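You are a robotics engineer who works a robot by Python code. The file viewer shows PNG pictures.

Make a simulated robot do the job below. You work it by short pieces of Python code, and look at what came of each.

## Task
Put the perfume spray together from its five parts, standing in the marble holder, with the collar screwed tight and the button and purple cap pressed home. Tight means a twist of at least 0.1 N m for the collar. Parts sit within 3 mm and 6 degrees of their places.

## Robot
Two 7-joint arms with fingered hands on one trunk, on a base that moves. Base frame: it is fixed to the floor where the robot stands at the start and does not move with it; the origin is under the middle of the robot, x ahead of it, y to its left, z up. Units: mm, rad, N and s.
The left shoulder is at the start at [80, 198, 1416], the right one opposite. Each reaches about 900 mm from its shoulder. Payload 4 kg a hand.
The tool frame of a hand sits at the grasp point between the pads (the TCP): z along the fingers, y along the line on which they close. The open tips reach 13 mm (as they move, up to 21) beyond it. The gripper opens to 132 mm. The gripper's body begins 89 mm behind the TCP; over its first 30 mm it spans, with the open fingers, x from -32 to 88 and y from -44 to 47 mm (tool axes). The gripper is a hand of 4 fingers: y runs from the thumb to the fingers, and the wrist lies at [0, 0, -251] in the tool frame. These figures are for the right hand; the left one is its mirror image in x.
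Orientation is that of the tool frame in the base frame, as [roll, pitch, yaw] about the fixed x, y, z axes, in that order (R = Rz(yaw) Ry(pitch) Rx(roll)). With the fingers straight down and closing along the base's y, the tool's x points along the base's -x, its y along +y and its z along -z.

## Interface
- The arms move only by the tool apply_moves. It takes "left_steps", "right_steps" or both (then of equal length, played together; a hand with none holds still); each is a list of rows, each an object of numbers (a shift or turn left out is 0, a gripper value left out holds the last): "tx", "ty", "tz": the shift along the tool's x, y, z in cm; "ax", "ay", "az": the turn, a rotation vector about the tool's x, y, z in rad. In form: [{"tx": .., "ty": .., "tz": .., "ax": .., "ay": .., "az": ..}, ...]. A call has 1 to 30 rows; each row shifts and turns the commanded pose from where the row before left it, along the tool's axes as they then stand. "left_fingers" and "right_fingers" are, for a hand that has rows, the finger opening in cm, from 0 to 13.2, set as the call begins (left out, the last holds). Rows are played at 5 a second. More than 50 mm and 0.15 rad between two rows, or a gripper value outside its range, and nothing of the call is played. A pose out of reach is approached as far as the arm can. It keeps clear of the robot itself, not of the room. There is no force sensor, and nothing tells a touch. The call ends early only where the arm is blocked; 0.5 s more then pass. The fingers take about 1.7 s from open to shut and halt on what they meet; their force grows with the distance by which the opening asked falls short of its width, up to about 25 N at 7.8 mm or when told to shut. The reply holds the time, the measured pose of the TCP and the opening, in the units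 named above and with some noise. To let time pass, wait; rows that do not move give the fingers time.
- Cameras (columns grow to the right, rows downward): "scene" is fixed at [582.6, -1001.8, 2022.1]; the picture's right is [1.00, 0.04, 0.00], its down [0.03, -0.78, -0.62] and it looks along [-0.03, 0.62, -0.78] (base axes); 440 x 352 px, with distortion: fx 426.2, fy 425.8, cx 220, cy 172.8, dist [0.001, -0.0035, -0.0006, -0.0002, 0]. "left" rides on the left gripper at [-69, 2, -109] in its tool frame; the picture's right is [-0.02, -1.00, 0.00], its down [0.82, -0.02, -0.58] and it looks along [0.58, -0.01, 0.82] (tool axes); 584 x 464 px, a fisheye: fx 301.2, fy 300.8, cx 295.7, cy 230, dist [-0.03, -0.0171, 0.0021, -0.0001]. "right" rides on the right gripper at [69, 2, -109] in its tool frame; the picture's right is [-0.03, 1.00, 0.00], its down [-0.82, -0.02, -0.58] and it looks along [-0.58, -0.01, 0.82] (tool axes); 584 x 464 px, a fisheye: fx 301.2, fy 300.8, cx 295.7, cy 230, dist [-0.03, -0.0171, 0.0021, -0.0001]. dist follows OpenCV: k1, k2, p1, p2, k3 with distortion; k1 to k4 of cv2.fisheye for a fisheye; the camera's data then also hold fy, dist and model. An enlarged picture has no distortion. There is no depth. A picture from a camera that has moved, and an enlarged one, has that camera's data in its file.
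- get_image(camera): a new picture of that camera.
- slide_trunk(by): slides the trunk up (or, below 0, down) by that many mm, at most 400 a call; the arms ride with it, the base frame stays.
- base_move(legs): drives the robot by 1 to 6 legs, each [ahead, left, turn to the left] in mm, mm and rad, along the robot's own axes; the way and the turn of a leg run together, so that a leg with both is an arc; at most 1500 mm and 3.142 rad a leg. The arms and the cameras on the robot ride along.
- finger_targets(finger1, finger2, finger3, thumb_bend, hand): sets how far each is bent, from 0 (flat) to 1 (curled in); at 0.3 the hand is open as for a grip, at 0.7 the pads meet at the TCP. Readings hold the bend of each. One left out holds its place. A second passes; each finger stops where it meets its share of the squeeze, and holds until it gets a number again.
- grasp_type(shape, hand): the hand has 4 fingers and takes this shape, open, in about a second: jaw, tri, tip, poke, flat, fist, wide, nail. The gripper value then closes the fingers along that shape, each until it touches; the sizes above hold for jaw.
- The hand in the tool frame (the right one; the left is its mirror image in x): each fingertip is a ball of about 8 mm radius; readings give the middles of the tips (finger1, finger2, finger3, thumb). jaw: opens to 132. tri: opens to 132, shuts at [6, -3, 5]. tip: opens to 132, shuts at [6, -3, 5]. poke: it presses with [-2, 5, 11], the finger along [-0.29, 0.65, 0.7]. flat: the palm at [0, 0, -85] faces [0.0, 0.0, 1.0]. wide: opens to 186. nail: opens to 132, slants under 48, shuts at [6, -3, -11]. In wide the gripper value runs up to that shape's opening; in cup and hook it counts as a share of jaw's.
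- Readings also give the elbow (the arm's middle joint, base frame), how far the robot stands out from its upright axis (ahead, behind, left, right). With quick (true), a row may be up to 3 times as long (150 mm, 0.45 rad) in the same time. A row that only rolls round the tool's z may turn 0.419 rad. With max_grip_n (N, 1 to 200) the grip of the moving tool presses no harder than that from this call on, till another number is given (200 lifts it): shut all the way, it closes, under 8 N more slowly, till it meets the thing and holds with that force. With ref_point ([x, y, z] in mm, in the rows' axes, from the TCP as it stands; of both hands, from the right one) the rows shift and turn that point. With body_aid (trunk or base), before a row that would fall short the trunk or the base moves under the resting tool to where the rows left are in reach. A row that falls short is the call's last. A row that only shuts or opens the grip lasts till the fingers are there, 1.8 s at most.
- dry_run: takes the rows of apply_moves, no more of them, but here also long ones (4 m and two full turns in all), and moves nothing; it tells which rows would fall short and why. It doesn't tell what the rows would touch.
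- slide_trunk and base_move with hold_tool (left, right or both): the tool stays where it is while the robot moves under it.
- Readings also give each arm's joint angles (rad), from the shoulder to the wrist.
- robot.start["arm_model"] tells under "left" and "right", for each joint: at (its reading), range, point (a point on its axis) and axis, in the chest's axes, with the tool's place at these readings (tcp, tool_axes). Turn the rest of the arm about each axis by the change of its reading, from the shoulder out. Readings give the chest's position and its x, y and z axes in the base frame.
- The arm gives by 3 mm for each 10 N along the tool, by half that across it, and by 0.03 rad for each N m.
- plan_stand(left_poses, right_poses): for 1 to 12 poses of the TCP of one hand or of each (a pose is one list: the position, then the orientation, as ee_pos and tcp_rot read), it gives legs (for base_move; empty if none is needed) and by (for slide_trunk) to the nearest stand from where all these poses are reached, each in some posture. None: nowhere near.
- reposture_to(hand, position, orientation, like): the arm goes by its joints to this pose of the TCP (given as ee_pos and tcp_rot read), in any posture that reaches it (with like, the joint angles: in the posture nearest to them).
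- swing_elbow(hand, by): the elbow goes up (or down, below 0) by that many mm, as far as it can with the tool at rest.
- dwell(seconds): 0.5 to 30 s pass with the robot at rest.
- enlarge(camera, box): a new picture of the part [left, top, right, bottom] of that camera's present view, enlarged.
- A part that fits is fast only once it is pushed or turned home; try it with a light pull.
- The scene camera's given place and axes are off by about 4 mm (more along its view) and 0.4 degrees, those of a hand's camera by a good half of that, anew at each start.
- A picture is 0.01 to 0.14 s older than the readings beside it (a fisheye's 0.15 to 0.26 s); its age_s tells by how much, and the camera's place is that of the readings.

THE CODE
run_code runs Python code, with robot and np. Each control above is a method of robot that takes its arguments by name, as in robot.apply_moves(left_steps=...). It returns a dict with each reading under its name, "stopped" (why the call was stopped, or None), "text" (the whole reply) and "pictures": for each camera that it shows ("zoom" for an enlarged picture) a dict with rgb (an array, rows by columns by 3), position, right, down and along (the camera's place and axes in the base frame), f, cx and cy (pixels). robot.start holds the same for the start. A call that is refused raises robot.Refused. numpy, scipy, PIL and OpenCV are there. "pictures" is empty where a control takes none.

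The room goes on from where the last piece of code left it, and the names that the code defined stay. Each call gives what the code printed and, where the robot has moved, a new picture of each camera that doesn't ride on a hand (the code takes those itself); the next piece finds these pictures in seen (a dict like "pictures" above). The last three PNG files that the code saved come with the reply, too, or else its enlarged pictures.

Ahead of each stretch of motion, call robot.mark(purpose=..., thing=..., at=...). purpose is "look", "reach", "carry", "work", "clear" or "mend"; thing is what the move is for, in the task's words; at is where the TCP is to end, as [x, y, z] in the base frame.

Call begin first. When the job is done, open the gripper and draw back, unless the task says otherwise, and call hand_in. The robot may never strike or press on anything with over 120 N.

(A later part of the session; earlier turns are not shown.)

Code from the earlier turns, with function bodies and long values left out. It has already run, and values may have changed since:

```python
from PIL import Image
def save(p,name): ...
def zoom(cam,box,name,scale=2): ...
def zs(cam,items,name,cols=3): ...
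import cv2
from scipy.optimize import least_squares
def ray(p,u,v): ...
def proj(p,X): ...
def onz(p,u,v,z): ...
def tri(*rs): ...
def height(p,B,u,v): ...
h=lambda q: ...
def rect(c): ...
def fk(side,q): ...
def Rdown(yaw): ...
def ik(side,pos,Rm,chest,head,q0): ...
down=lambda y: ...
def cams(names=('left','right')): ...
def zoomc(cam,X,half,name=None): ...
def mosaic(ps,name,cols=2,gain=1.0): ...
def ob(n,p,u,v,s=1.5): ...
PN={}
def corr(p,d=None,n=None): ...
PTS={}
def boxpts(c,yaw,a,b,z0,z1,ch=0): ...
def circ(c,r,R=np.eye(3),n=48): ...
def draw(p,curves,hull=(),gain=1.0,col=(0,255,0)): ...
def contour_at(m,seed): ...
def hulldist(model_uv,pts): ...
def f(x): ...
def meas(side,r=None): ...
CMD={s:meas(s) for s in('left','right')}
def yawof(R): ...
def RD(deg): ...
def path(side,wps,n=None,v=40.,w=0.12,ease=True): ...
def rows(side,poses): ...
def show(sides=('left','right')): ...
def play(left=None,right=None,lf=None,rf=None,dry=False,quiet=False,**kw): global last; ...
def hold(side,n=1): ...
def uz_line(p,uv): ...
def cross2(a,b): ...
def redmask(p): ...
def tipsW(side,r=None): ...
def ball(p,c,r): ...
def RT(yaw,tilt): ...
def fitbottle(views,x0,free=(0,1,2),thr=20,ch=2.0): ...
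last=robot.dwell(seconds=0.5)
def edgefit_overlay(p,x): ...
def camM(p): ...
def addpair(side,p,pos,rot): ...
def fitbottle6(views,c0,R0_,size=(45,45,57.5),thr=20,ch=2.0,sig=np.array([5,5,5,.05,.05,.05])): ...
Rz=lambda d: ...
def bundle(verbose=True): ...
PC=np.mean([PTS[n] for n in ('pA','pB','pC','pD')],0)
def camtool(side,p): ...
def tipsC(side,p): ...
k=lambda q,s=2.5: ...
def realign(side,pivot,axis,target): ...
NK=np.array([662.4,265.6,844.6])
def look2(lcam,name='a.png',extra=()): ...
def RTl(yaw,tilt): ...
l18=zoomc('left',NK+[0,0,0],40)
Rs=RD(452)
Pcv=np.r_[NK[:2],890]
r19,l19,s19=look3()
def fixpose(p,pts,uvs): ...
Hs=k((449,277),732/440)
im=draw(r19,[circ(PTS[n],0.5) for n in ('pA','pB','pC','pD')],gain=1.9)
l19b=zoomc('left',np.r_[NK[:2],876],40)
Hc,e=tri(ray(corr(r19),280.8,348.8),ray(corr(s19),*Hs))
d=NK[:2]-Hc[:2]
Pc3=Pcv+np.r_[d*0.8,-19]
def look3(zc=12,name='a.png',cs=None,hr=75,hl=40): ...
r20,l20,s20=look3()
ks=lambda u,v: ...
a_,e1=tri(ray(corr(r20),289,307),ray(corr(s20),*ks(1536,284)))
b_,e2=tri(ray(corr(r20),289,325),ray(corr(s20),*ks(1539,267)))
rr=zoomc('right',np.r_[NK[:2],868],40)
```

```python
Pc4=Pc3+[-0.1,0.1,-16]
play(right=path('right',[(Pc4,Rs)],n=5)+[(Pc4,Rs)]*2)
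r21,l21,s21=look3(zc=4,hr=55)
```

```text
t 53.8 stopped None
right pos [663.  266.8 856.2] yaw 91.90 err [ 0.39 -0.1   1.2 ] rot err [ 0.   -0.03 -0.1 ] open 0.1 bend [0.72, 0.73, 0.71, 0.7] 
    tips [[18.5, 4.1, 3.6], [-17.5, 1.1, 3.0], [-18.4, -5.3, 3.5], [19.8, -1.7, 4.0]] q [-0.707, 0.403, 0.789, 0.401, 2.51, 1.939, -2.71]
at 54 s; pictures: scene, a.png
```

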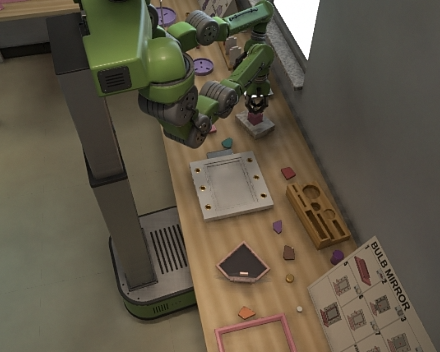

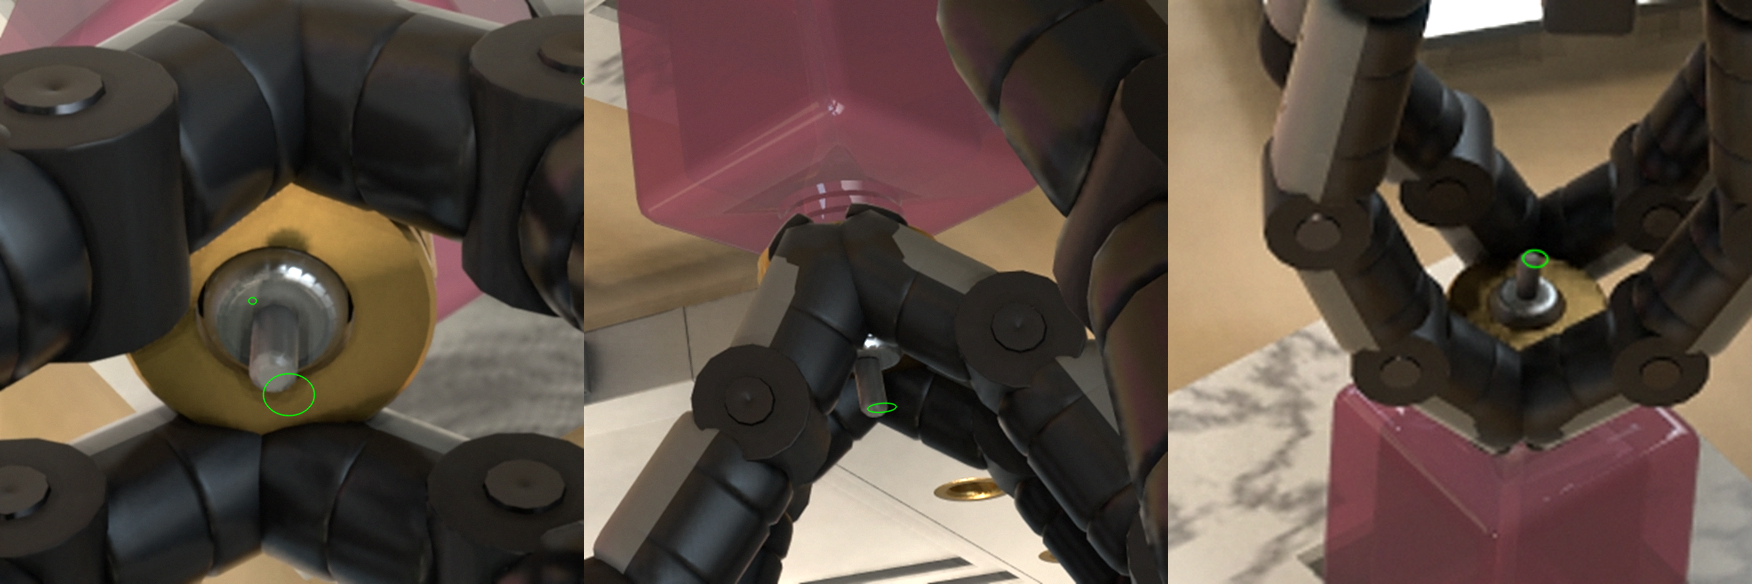

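```python
rr=zoomc('right',np.r_[NK[:2],857],40)
Image.fromarray(draw(rr,[],gain=2.2)).resize((876,876),Image.BICUBIC).save('a.png')
Image.fromarray(draw(s21,[],gain=2.6)[120:240,190:330]).resize((980,840),Image.BICUBIC).save('b.png')
ll=zoomc('left',np.r_[NK[:2],848],40); Image.fromarray(draw(ll,[circ(np.r_[NK[:2],z],13.5) for z in (842,)],gain=2.4)[130:430,130:430]).resize((900,900),Image.BICUBIC).save('c.png')
print(camtool('right',rr)[0],camtool('right',r20)[0])
```

```text
[662.44 265.93 856.49] [663.63 266.13 869.28]
at 54 s; pictures: a.png, b.png, c.png
```

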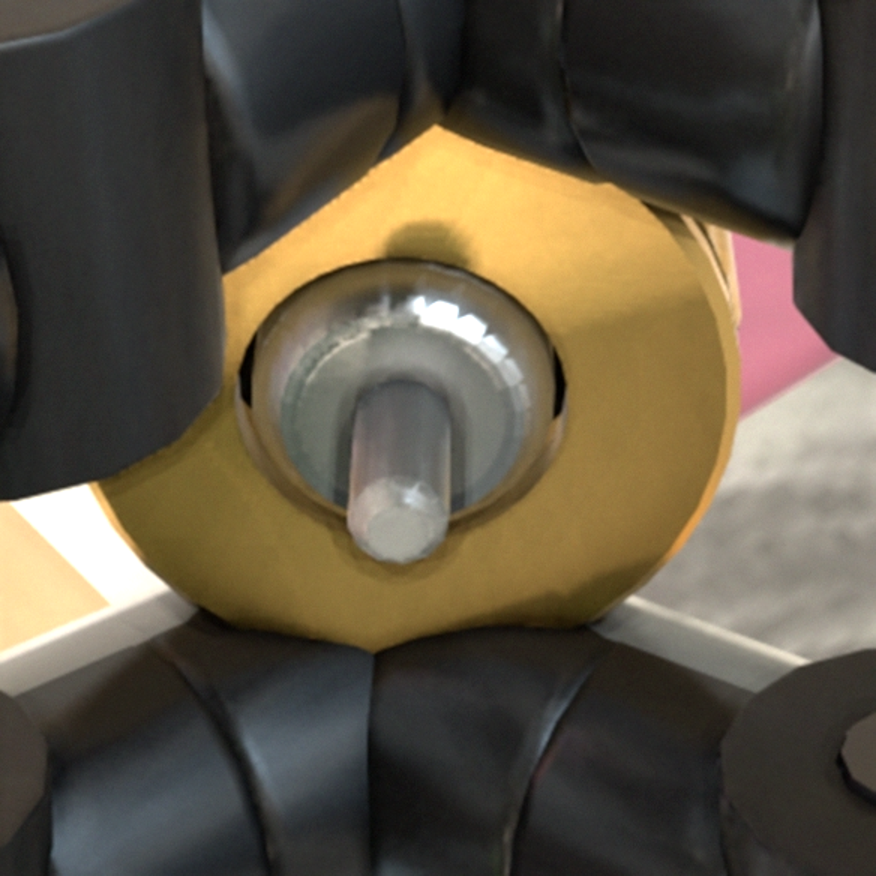

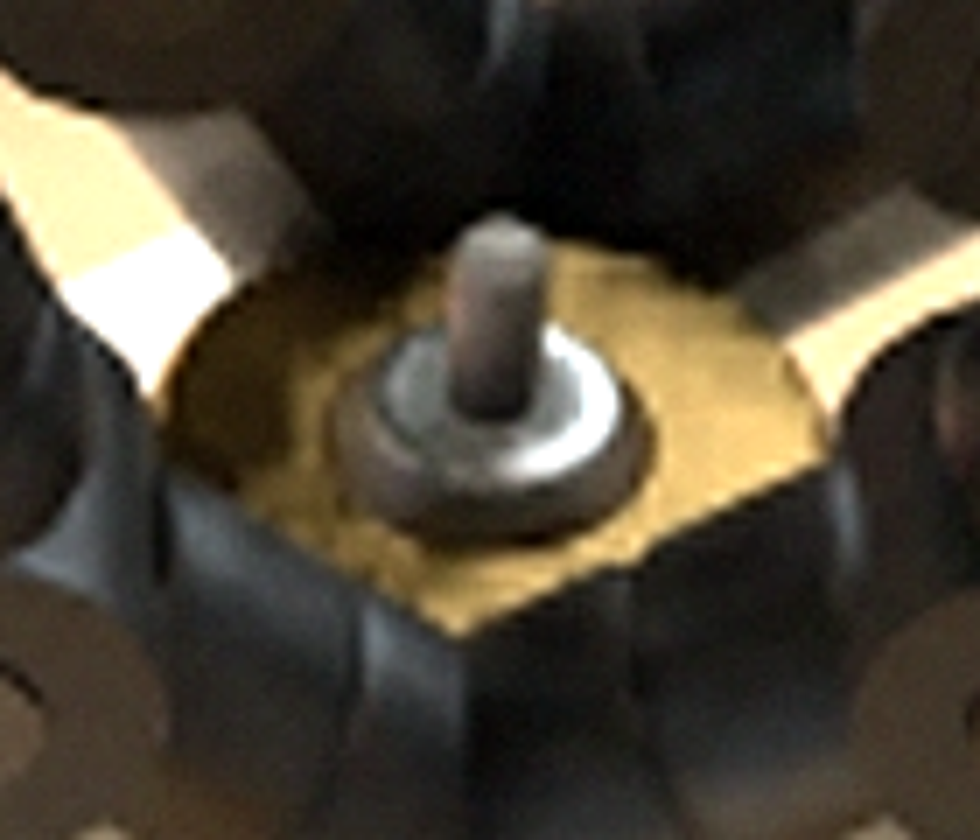

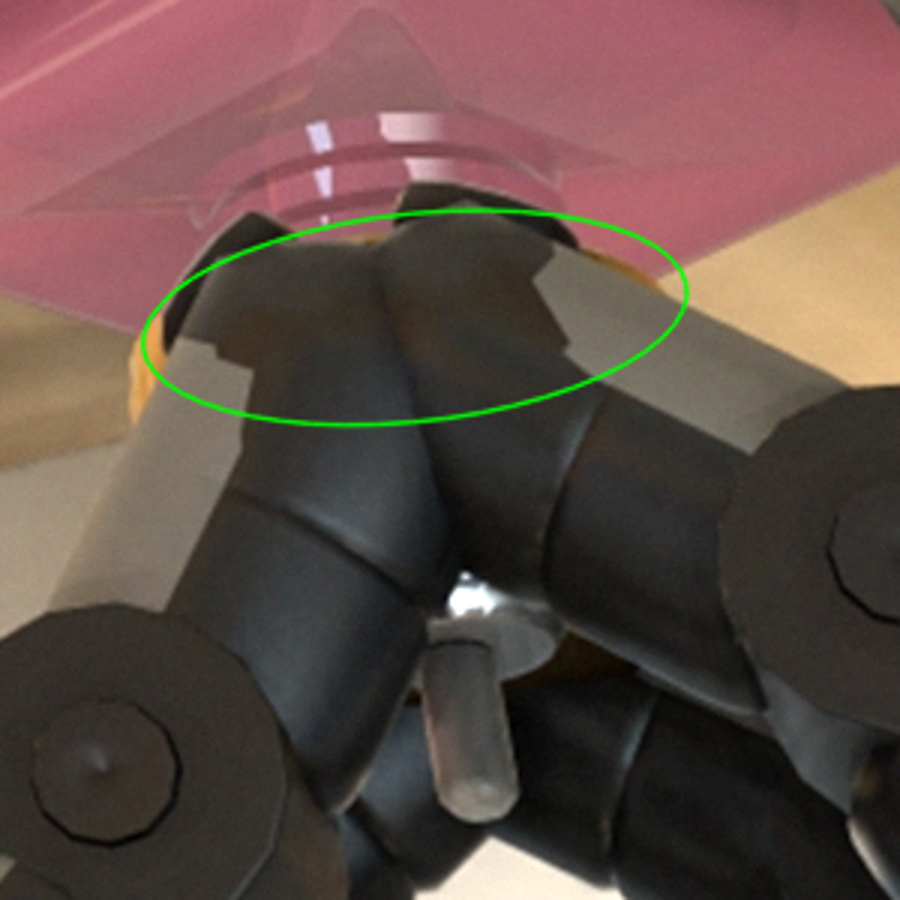

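```python
def screw(deg,dz,off,step=8.4):
    p,R=CMD['right']; c=p+R@np.r_[off,0]; n=int(np.ceil(abs(deg)/step)); out=[]
    for i in range(1,n+1):
        Q=Rz(-deg*i/n)@R; out.append((c+[0,0,-dz*i/n]-Q@np.r_[off,0],Q))
    return out
OFF=np.array([0.7,-0.6])
robot.mark(purpose='work',thing='collar',at=list(map(float,np.r_[NK[:2],850])))
ps=screw(120,0.6,OFF); play(right=ps+[ps[-1]]*2)
def look4(name='a.png',z=855,cs=None):
    r=zoomc('right',np.r_[NK[:2],z],55); l=zoomc('left',np.r_[NK[:2],846],40); s=zoomc('scene',np.r_[NK[:2],846],12)
    cs=[circ(NK+[0,0,22],2),circ(np.r_[NK[:2],842],13.5)] if cs is None else cs
    mosaic([draw(r,[],gain=1.7),draw(l,cs,gain=1.7),np.array(Image.fromarray(draw(s,cs,gain=1.7)).resize((732,584),Image.BICUBIC))[:,74:658]],name,3); print('cam tcp',camtool('right',r)[0],'cmd',CMD['right'][0]); return r,l,s
r22,l22,s22=look4()
```

```text
t 57.3 stopped None
right pos [660.9 265.5 854.5] yaw 331.81 err [-0.18 -1.87  0.1 ] rot err [-0.    0.07 -0.19] open 0.1 bend [0.72, 0.73, 0.71, 0.7] 
    tips [[18.5, 4.1, 3.6], [-17.5, 1.1, 3.0], [-18.4, -5.3, 3.5], [19.8, -1.7, 4.0]] q [-0.71, 0.435, 0.569, 0.681, 2.436, 2.077, -0.688]
cam tcp [660.99 265.43 854.27] cmd [661.08 267.37 854.4 ]
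at 57 s; pictures: scene, a.png
```

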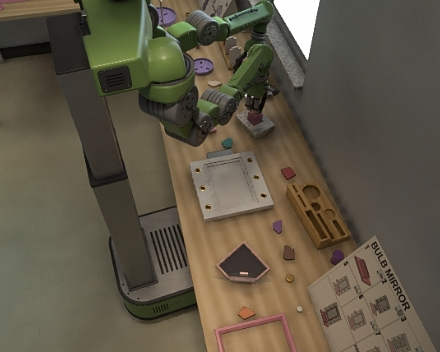

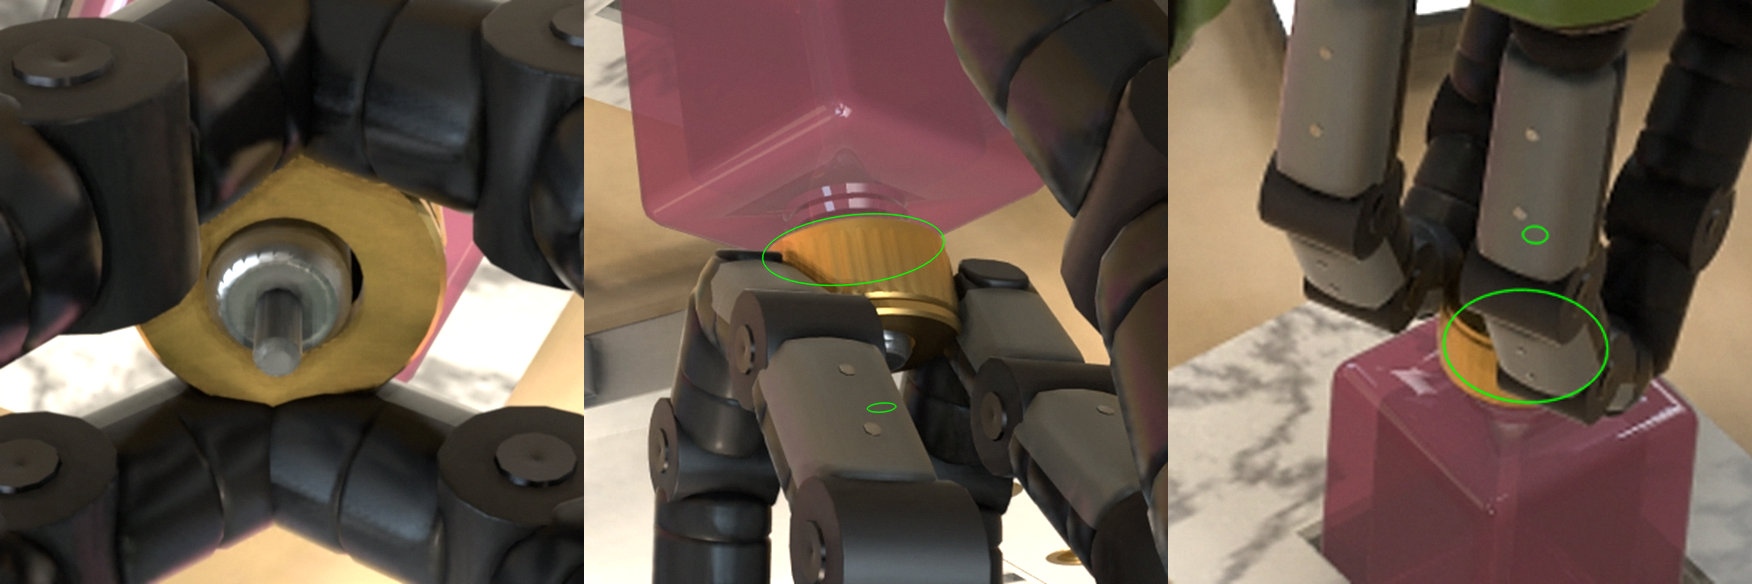

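```python
ps=screw(200,2.8,OFF); play(right=ps+[ps[-1]]*2)
r23,l23,s23=look4(z=853)
```

```text
t 62.6 stopped None
right pos [663.  267.1 851.9] yaw 131.78 err [ 0.1  -0.36  0.3 ] rot err [-0.18  0.03 -0.22] open 0.1 bend [0.72, 0.73, 0.71, 0.7] 
    tips [[18.5, 4.1, 3.6], [-17.5, 1.1, 3.0], [-18.4, -5.3, 3.5], [19.8, -1.7, 4.0]] q [-0.707, 0.576, 0.201, 0.977, 2.372, 2.189, 2.733]
cam tcp [662.89 265.67 852.63] cmd [662.9  267.46 851.6 ]
at 63 s; pictures: scene, a.png
```

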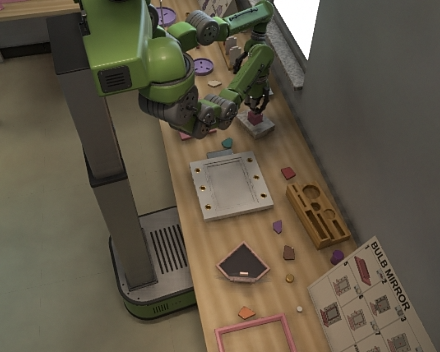

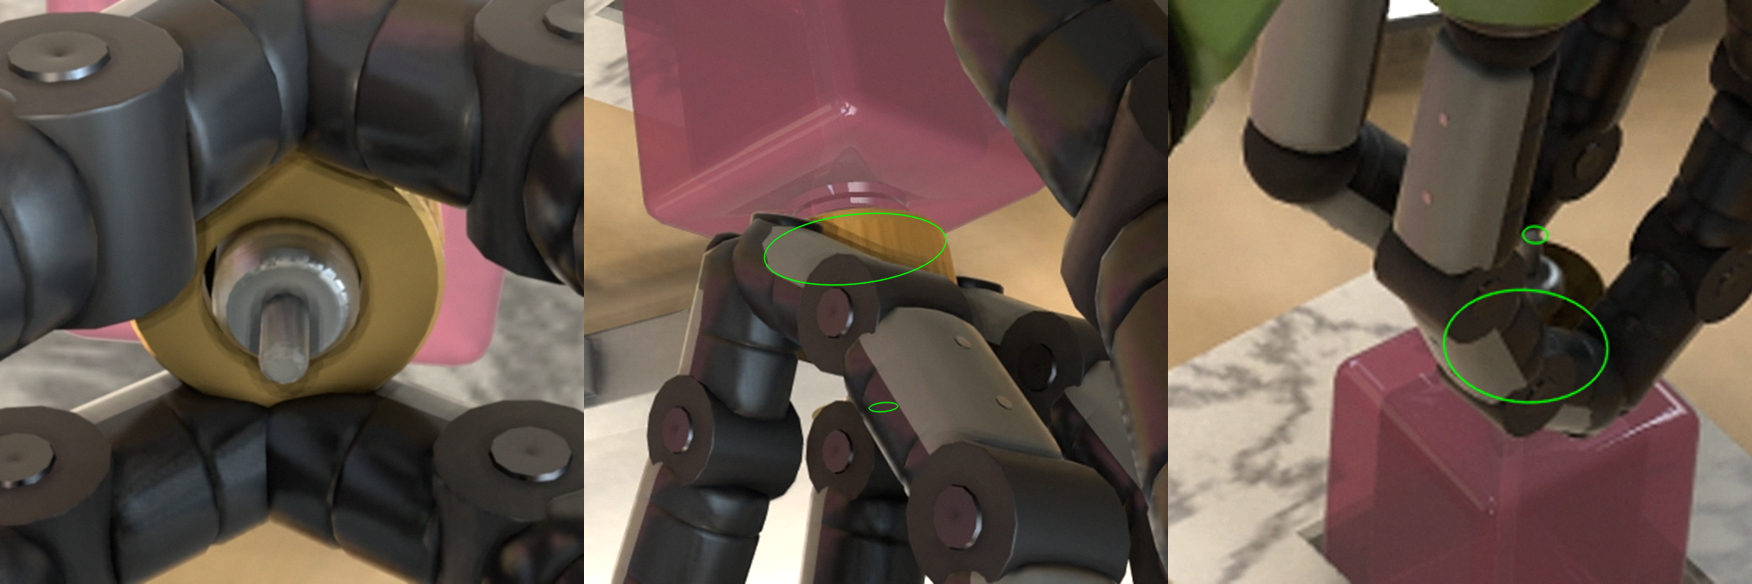

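```python
def rewarp(p,ref,box,scale):
    "the part `box` of ref's picture as p sees it (same camera, same mount)"
    H=np.array([[p['f']/ref['f'],0,p['cx']-ref['cx']*p['f']/ref['f']],[0,p['f']/ref['f'],p['cy']-ref['cy']*p['f']/ref['f']],[0,0,1]])
    S=np.array([[1/scale,0,box[0]],[0,1/scale,box[1]],[0,0,1]])
    return cv2.warpPerspective(np.asarray(p['rgb']).astype(np.uint8),H@S,(int((box[2]-box[0])*scale),int((box[3]-box[1])*scale)),flags=cv2.INTER_CUBIC|cv2.WARP_INVERSE_MAP)
mosaic([rewarp(p,r23,(370,160,470,300),4) for p in (r21,r22,r23)],'a.png',3,gain=1.8)
mosaic([rewarp(p,l23,(160,150,400,330),2.4) for p in (l18,l21,l22,l23)],'b.png',2,gain=1.8)
sh=zoomc('scene',PC,24); Image.fromarray(draw(sh,[np.array([PTS[n] for n in ('hA','hB','hC','hD','hA')])],gain=1.6)).resize((880,702),Image.BICUBIC).save('c.png')
```

```text
at 63 s; pictures: a.png, b.png, c.png
```

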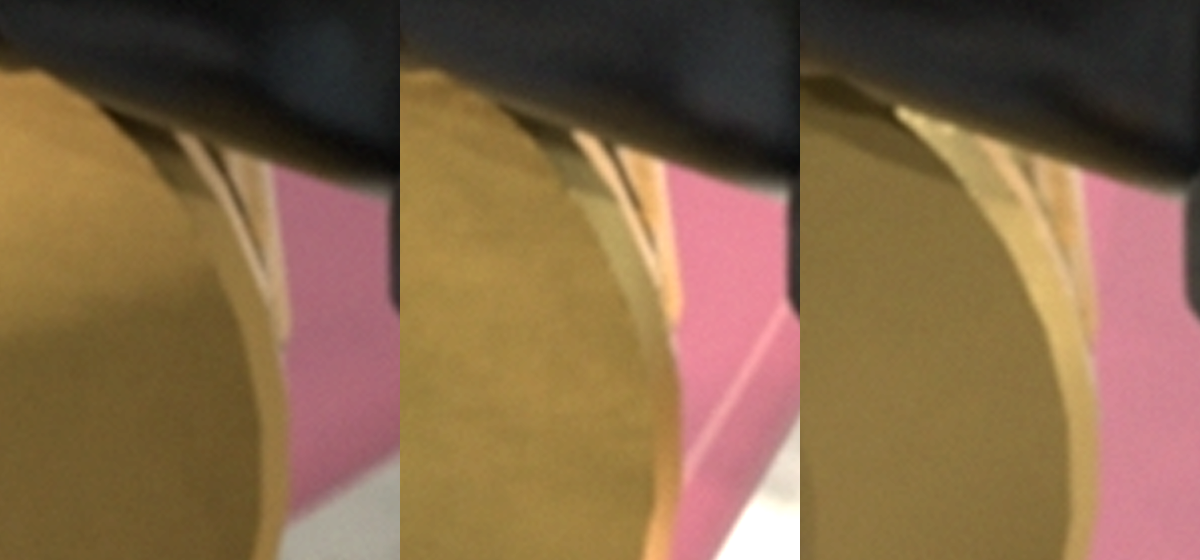

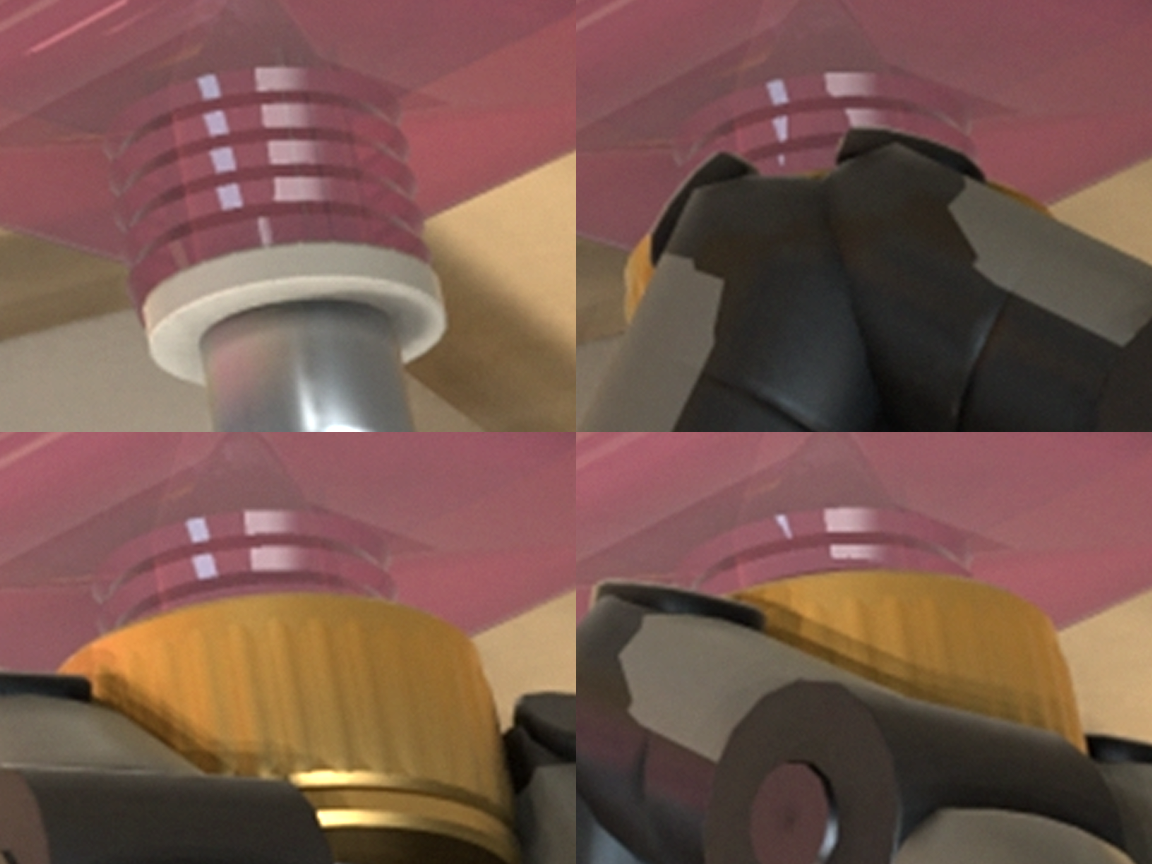

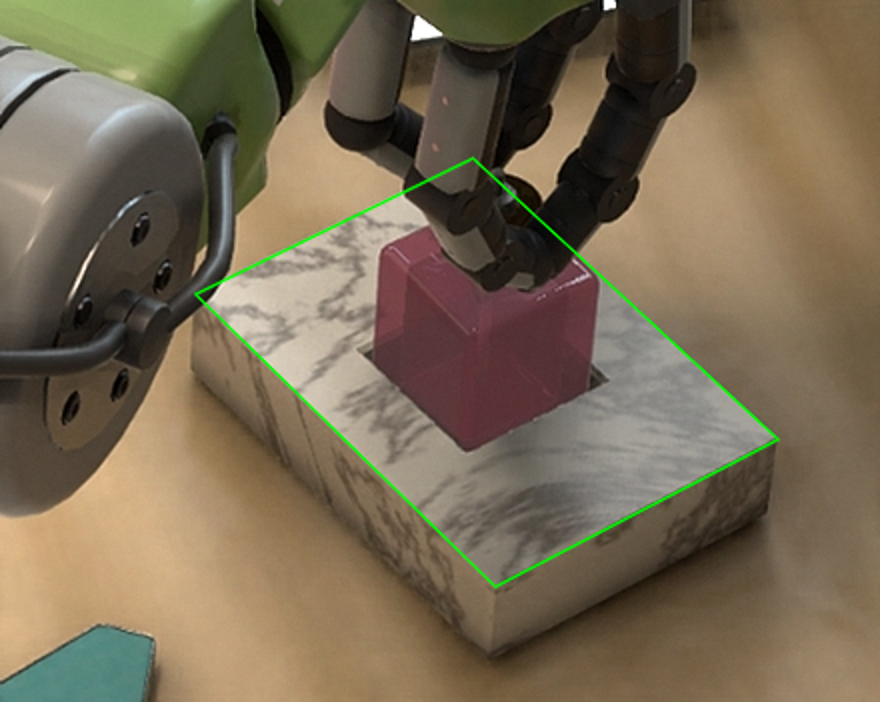

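```python
p,R=CMD['right']; Cax=p+R@np.r_[OFF,0]+[0,-0.6,0.6]
def roll(deg,c=None,dz=0,step=23.5):
    p,R=CMD['right']; p=p if c is None else c; n=int(np.ceil(abs(deg)/step)); return [(p-[0,0,dz*i/n],Rz(deg*i/n)@R) for i in range(1,n+1)]
def clean(rs): return [{k_:(0.0 if abs(v)<1e-7 else v) for k_,v in r.items()} for r in rs]
_rows=rows
def rows(side,poses): return clean(_rows(side,poses))
ps=[(Cax,R)]*3+roll(326,Cax)
play(right=ps+[ps[-1]]*2,rf=23)
r24,l24,s24=look4(z=853)
r24w=zoomc('right',np.r_[NK[:2],851],75); save({'rgb':draw(r24w,[ball(r24w,t,8) for t in tipsC('right',r24w)],gain=1.7)},'b.png')
```

```text
t 67.1 stopped None
right pos [662.9 265.3 853.1] yaw 98.26 err [ 0.92 -1.67  0.9 ] rot err [-0.34 -0.08  0.26] open 22.5 bend [0.63, 0.63, 0.63, 0.63] 
    tips [[17.4, 19.6, 6.3], [-18.3, 18.6, 6.1], [-17.6, -19.3, 4.8], [18.1, -20.1, 5.5]] q [-0.71, 0.415, 0.703, 0.471, 2.508, 1.937, -2.819]
cam tcp [660.52 265.13 853.49] cmd [661.98 266.97 852.2 ]
at 67 s; pictures: scene, a.png, b.png
```

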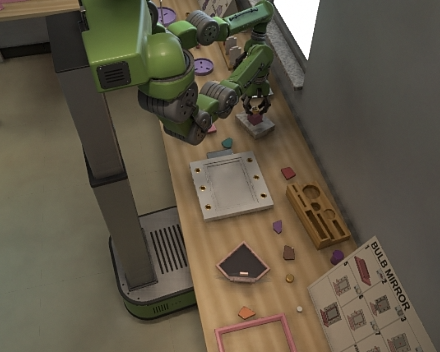

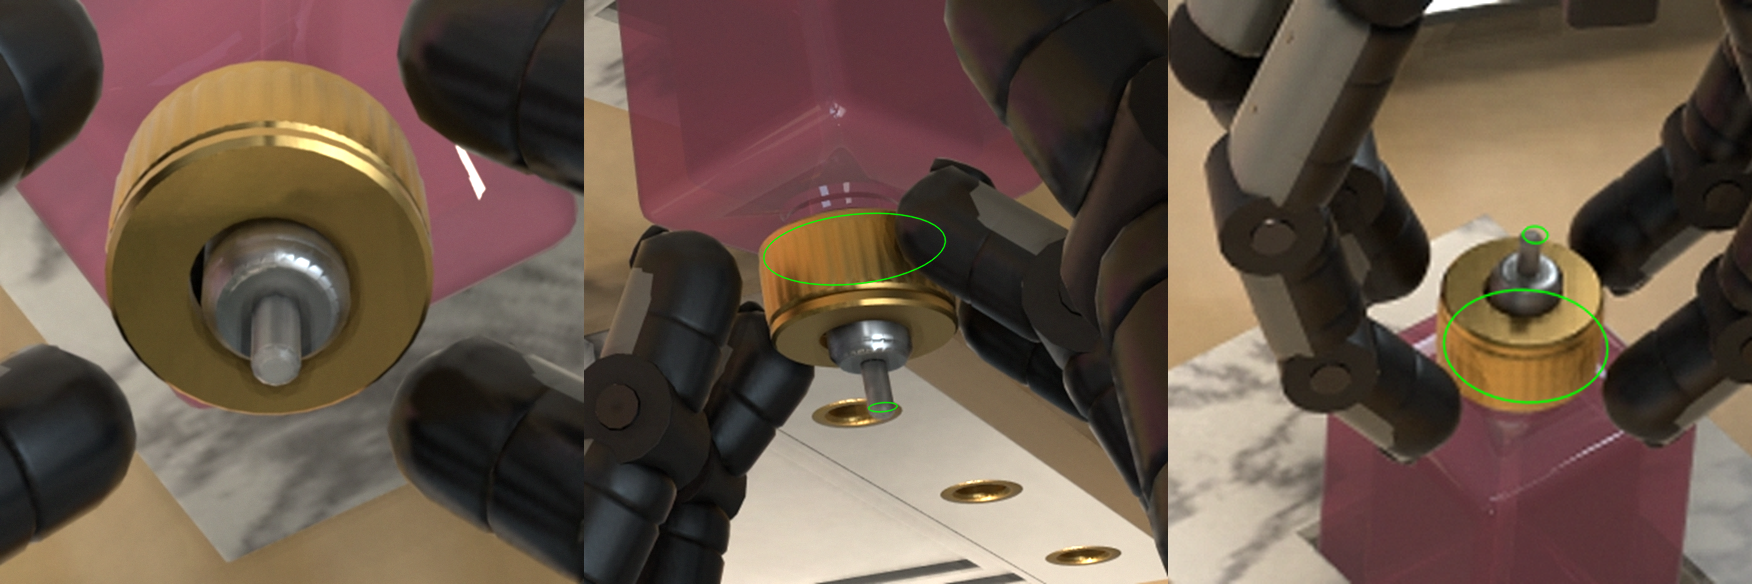

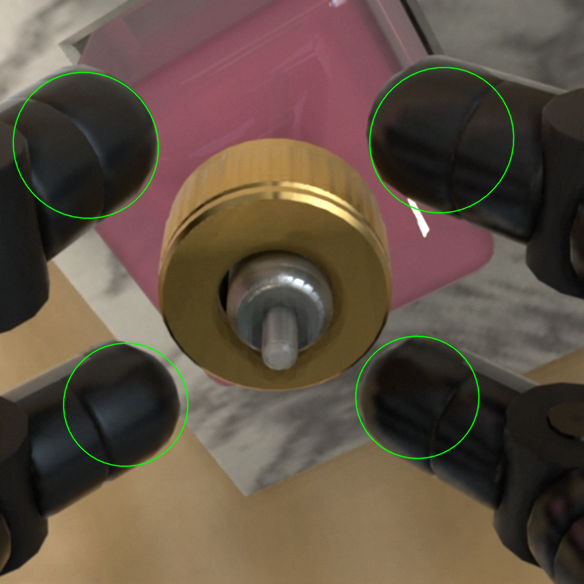

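```python
def holder_pic(): return zoomc('scene',(PTS['hC']+PTS['hD'])/2,16)
HREF=holder_pic()
def holder_shift():
    p=holder_pic(); g=lambda q:cv2.cvtColor(np.asarray(q['rgb']).astype(np.uint8),cv2.COLOR_RGB2GRAY); a,b=g(HREF),g(p); out=[]
    for n in ('hC','hD'):
        u,v=proj(corr(HREF),PTS[n]-[0,0,8])[0].astype(int); t=a[v-28:v+28,u-28:u+28]
        m=cv2.matchTemplate(b,t,cv2.TM_CCOEFF_NORMED); _,sc,_,loc=cv2.minMaxLoc(m); out.append((np.hypot(loc[0]-u+28,loc[1]-v+28)*0.37,sc))
    return np.array(out)
print(holder_shift())
p,R=CMD['right']; p=p+R@[0,0.9,0]-[0,0,0.5]
play(right=[(p,R)]*3,rf=0,max_grip_n=20)
def stroke(deg,step=20):
    ps=roll(-deg,dz=2.5*deg/360,step=step)
    try: play(right=ps,quiet=True)
    except robot.Refused as e:
        print('refused:',e); z=CMD['right'][0]-[0,0,2.5*deg/360]
        play(right=[(z,Rz(-8)@CMD['right'][1])]+[(z,Q) for _,Q in roll(-deg,step=step) if True][0:0]+[(z,Rz(-8-(deg-8)*i/int(np.ceil((deg-8)/step)))@CMD['right'][1]) for i in range(1,int(np.ceil((deg-8)/step))+1)],quiet=True)
    hs=holder_shift(); print('yaw',round(yawof(CMD['right'][1])),'holder',hs.ravel(),'pos',last['right_ee_pos'],'J7',last['right_joint angles'][6]); return hs[:,0].max()<1.5 and not last['stopped']
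for d in (160,160):
    if not stroke(d): break
show(['right']); r25,l25,s25=look4(z=851)
mosaic([rewarp(p,l23,(160,150,400,330),2.4) for p in (l24,l25)],'b.png',2,gain=1.8)
```

```text
[[0. 1.]
 [0. 1.]]
t 68.2 stopped None
right pos [663.  265.5 853.1] yaw 98.20 err [ 0.12 -1.6   1.4 ] rot err [-0.34 -0.08  0.21] open 0.0 bend [0.69, 0.7, 0.69, 0.69] 
    tips [[18.0, 9.0, 5.9], [-18.3, 7.1, 6.2], [-17.4, -7.5, 5.6], [16.9, -10.0, 4.1]] q [-0.71, 0.415, 0.703, 0.471, 2.508, 1.937, -2.819]
yaw 298 holder [0.   1.   0.   0.98] pos [663.7, 266.2, 850.8] J7 -0.099
yaw 138 holder [0.   1.   0.   0.98] pos [661.8, 267.1, 851.3] J7 2.656
right pos [661.8 267.1 851.3] yaw 138.14 err [-1.08  0.    1.82] rot err [-0.24  0.21  0.14] open 0.0 bend [0.74, 0.72, 0.72, 0.7] 
    tips [[18.5, -1.1, 2.2], [-18.2, 0.8, 3.9], [-17.5, -4.0, 4.0], [18.8, -5.5, 5.5]] q [-0.709, 0.59, 0.161, 0.974, 2.402, 2.14, 2.656]
cam tcp [661.15 267.16 851.14] cmd [662.88 267.1  849.48]
at 73 s; pictures: scene, a.png, b.png
```

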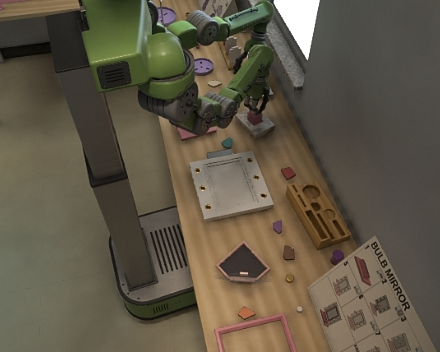

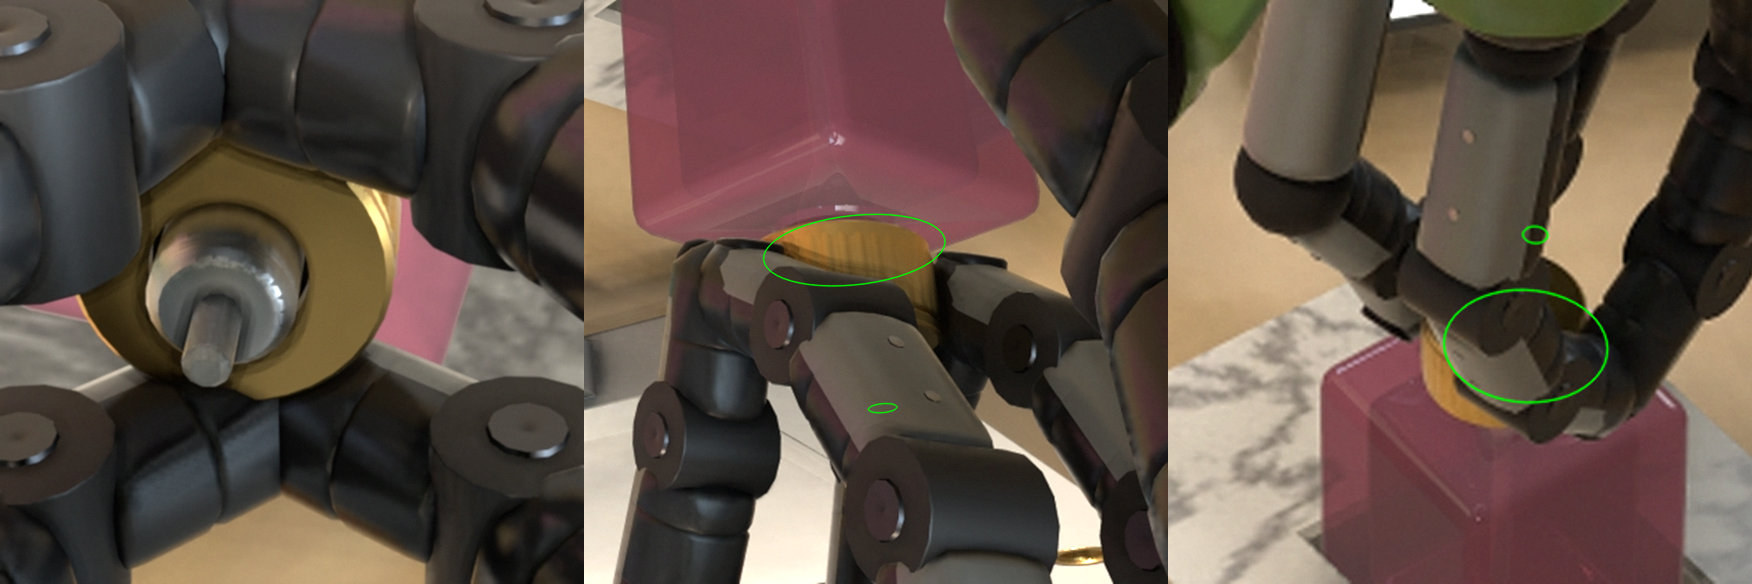

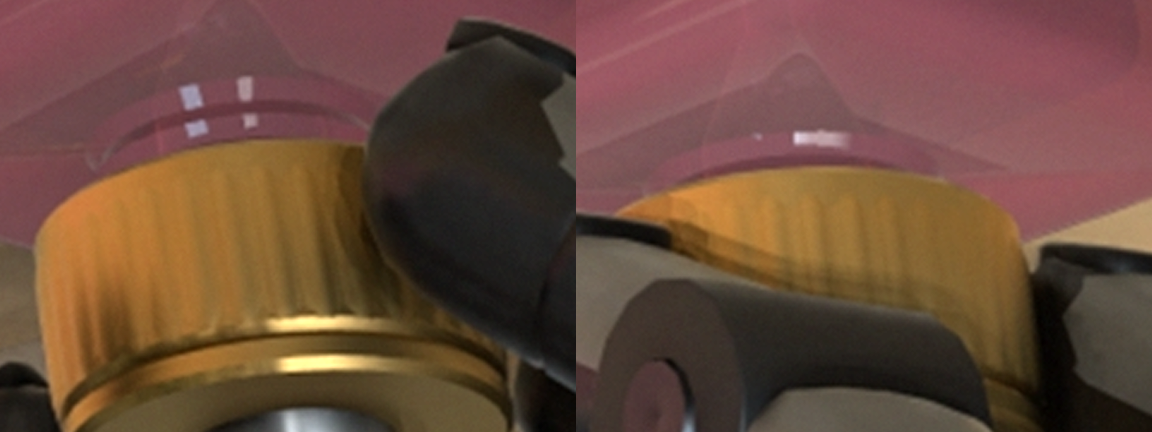

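```python
p,R=CMD['right']; p=p+[-0.5,-0.3,0.3]
play(right=[(p,R)]*3,rf=25,quiet=True)
r26,l26,s26=look4(z=851)
mosaic([rewarp(p_,l23,(160,150,400,330),2.4) for p_ in (l24,l26)],'b.png',2,gain=1.8); show(['right'])
```

```text
cam tcp [660.99 265.18 852.44] cmd [662.38 266.8  849.78]
right pos [662.1 267.  852.4] yaw 138.43 err [-0.28  0.2   2.62] rot err [-0.23  0.05  0.43] open 25.0 bend [0.62, 0.62, 0.62, 0.63] 
    tips [[17.2, 20.8, 5.0], [-17.6, 21.0, 4.8], [-18.7, -20.7, 5.5], [18.4, -20.8, 5.1]] q [-0.71, 0.585, 0.164, 0.977, 2.398, 2.145, 2.649]
at 74 s; pictures: scene, a.png, b.png
```

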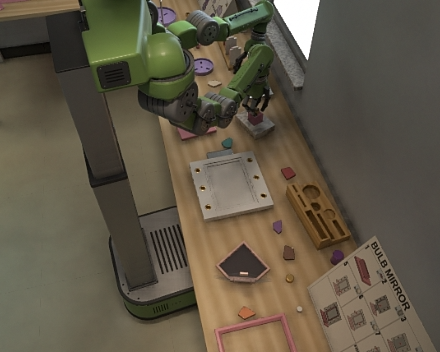

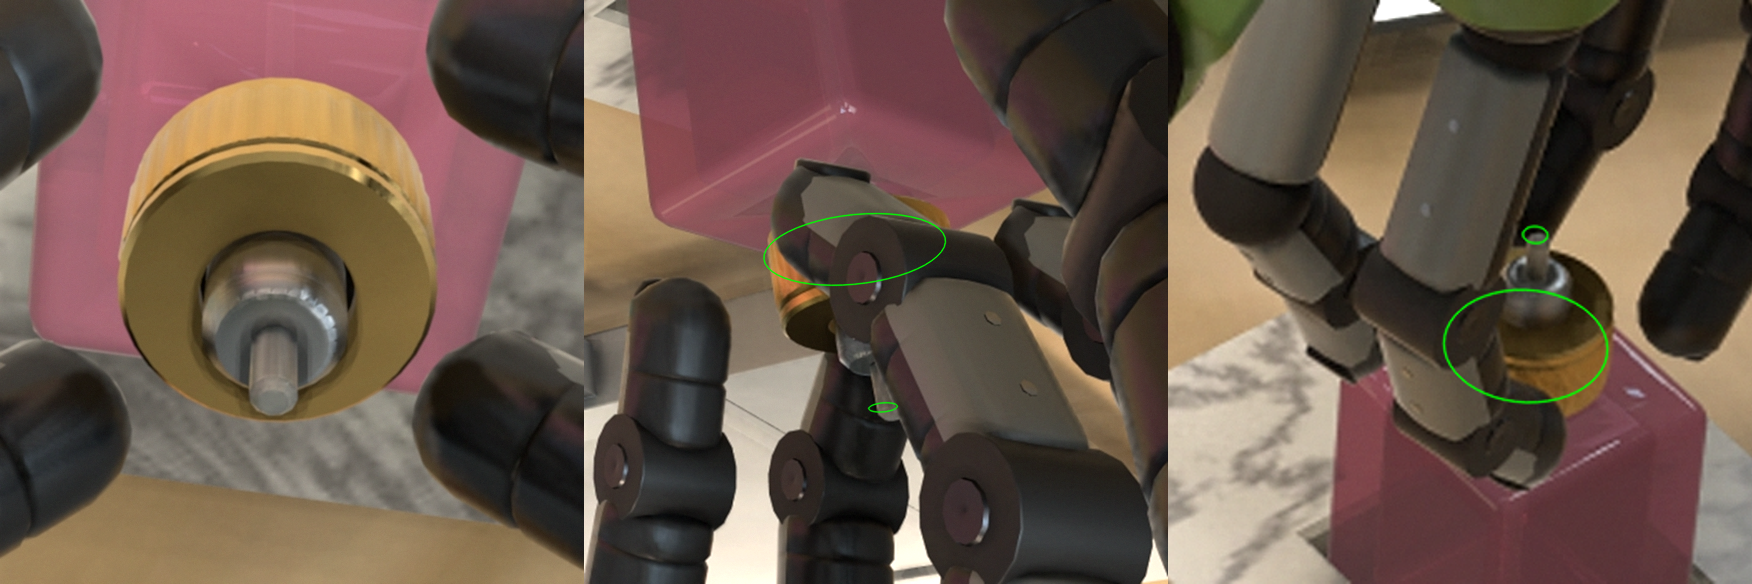

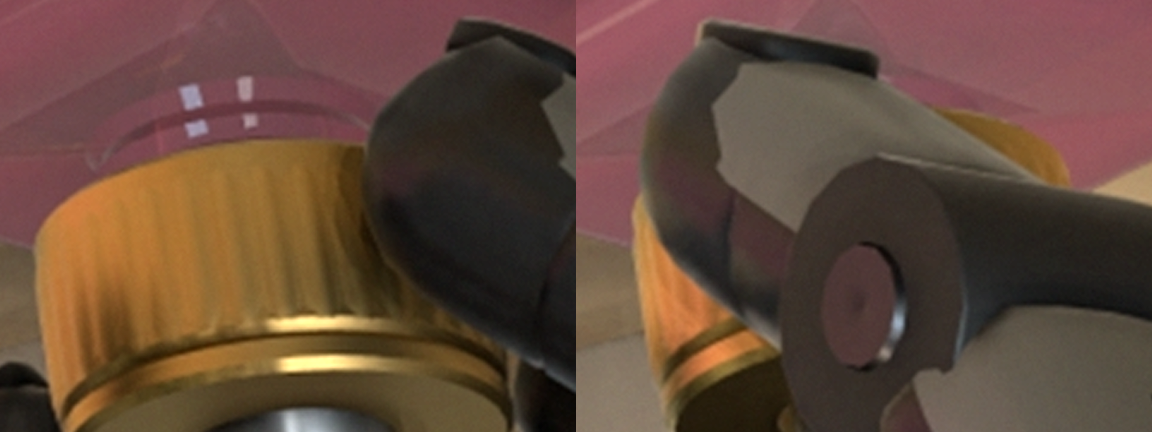

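```python
ps=roll(318); play(right=ps+[ps[-1]]*2)
r27,l27,s27=look4(z=851)
mosaic([rewarp(p_,l23,(160,150,400,450),2.4) for p_ in (l18,l24,l27)],'b.png',3,gain=1.8)
r27w=zoomc('right',np.r_[NK[:2],850],75); save({'rgb':draw(r27w,[ball(r27w,t,8) for t in tipsC('right',r27w)],gain=1.7)},'c.png')
```

```text
t 77.4 stopped None
right pos [660.7 264.5 851.1] yaw 96.37 err [-1.68 -2.3   1.32] rot err [-0.05 -0.1   0.37] open 24.4 bend [0.62, 0.62, 0.62, 0.63] 
    tips [[17.2, 20.8, 5.0], [-17.6, 21.0, 4.8], [-18.7, -20.7, 5.5], [18.4, -20.8, 5.1]] q [-0.709, 0.41, 0.667, 0.527, 2.501, 1.955, -2.796]
cam tcp [660.89 264.72 850.98] cmd [662.38 266.8  849.78]
at 77 s; pictures: scene, a.png, b.png, c.png
```

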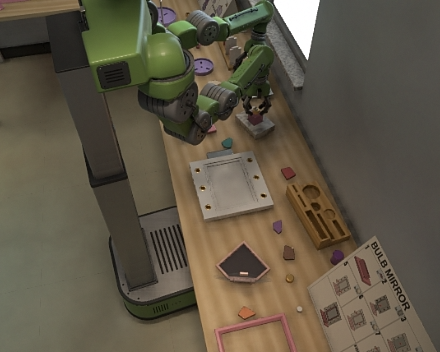

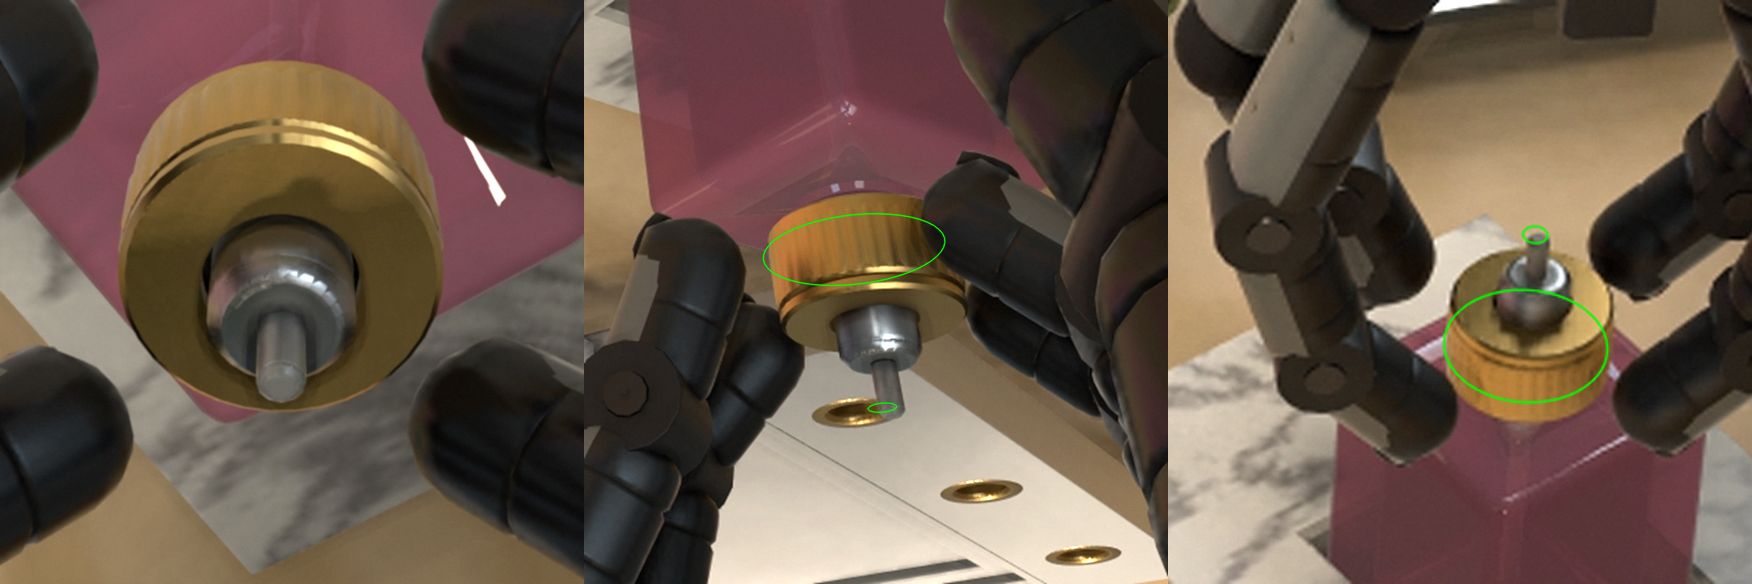

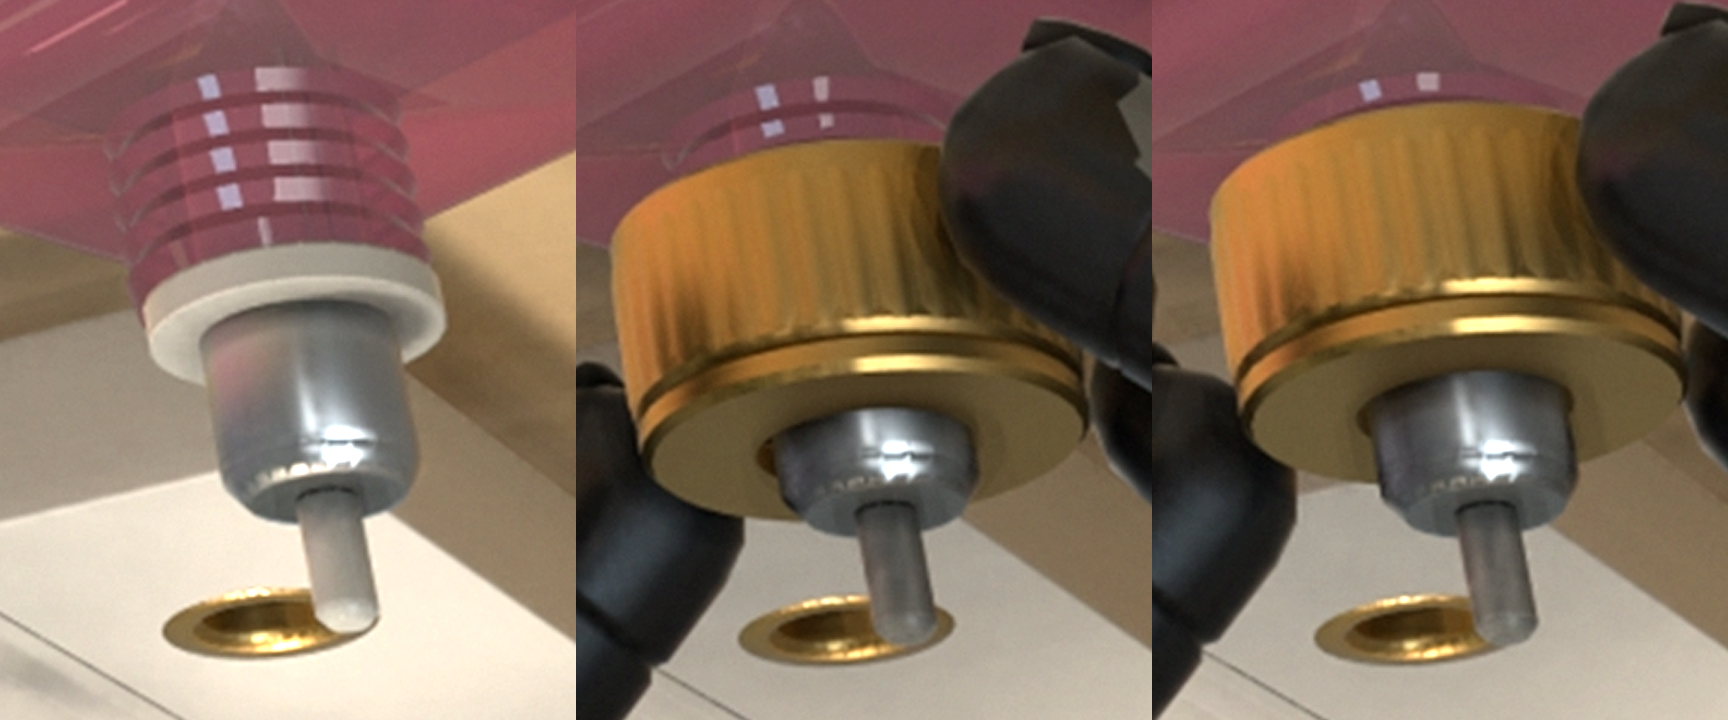

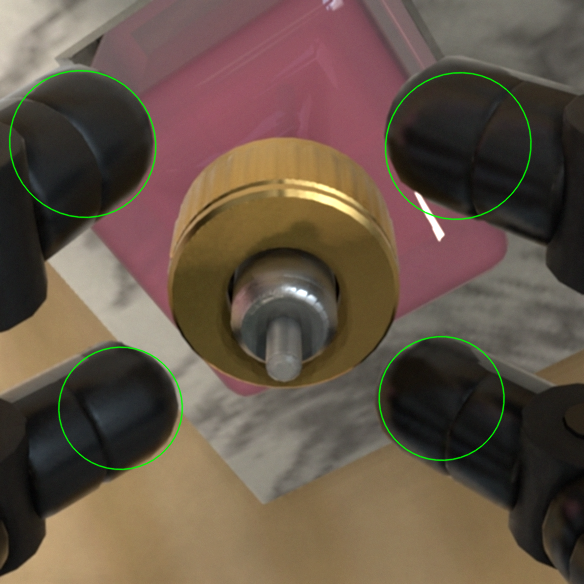

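```python
p,R=CMD['right']; p=p+R@[0,0.7,0]
play(right=[(p,R)]*3,rf=1.0,max_grip_n=25)
r28,l28,s28=look4(z=850); LS=[l28]; RS=[r28]
for d in (140,100):
    ok=stroke(d); LS.append(zoomc('left',np.r_[NK[:2],846],40)); RS.append(zoomc('right',np.r_[NK[:2],850],55)); print(last['right_fingertips'])
    if not ok: break
mosaic([rewarp(p_,l23,(160,150,400,450),2.4) for p_ in LS],'b.png',3,gain=1.8); mosaic(RS,'a.png',3,gain=1.7)
```

```text
t 79.2 stopped None
right pos [663.5 265.2 850.5] yaw 96.26 err [ 0.43 -1.67  0.72] rot err [-0.1  -0.1   0.26] open 0.1 bend [0.73, 0.73, 0.72, 0.71] 
    tips [[17.6, 3.8, 2.8], [-17.2, 0.8, 2.8], [-17.1, -5.1, 4.0], [19.6, -2.9, 4.0]] q [-0.707, 0.419, 0.66, 0.524, 2.503, 1.951, -2.793]
cam tcp [662.18 264.86 851.33] cmd [663.07 266.87 849.78]
yaw 316 holder [0.   1.   0.   0.99] pos [663.5, 265.7, 850.4] J7 -0.408
[[18.7, 0.5, 1.7], [-17.2, 0.8, 2.8], [-17.1, -5.1, 4.0], [19.1, -3.9, 4.0]]
yaw 216 holder [0.   1.   0.   0.99] pos [662.2, 266.1, 851.1] J7 1.309
[[18.7, 0.5, 1.7], [-18.0, -0.7, 3.6], [-18.5, -5.0, 5.3], [20.7, -3.7, 5.3]]
at 84 s; pictures: scene, b.png, a.png
```

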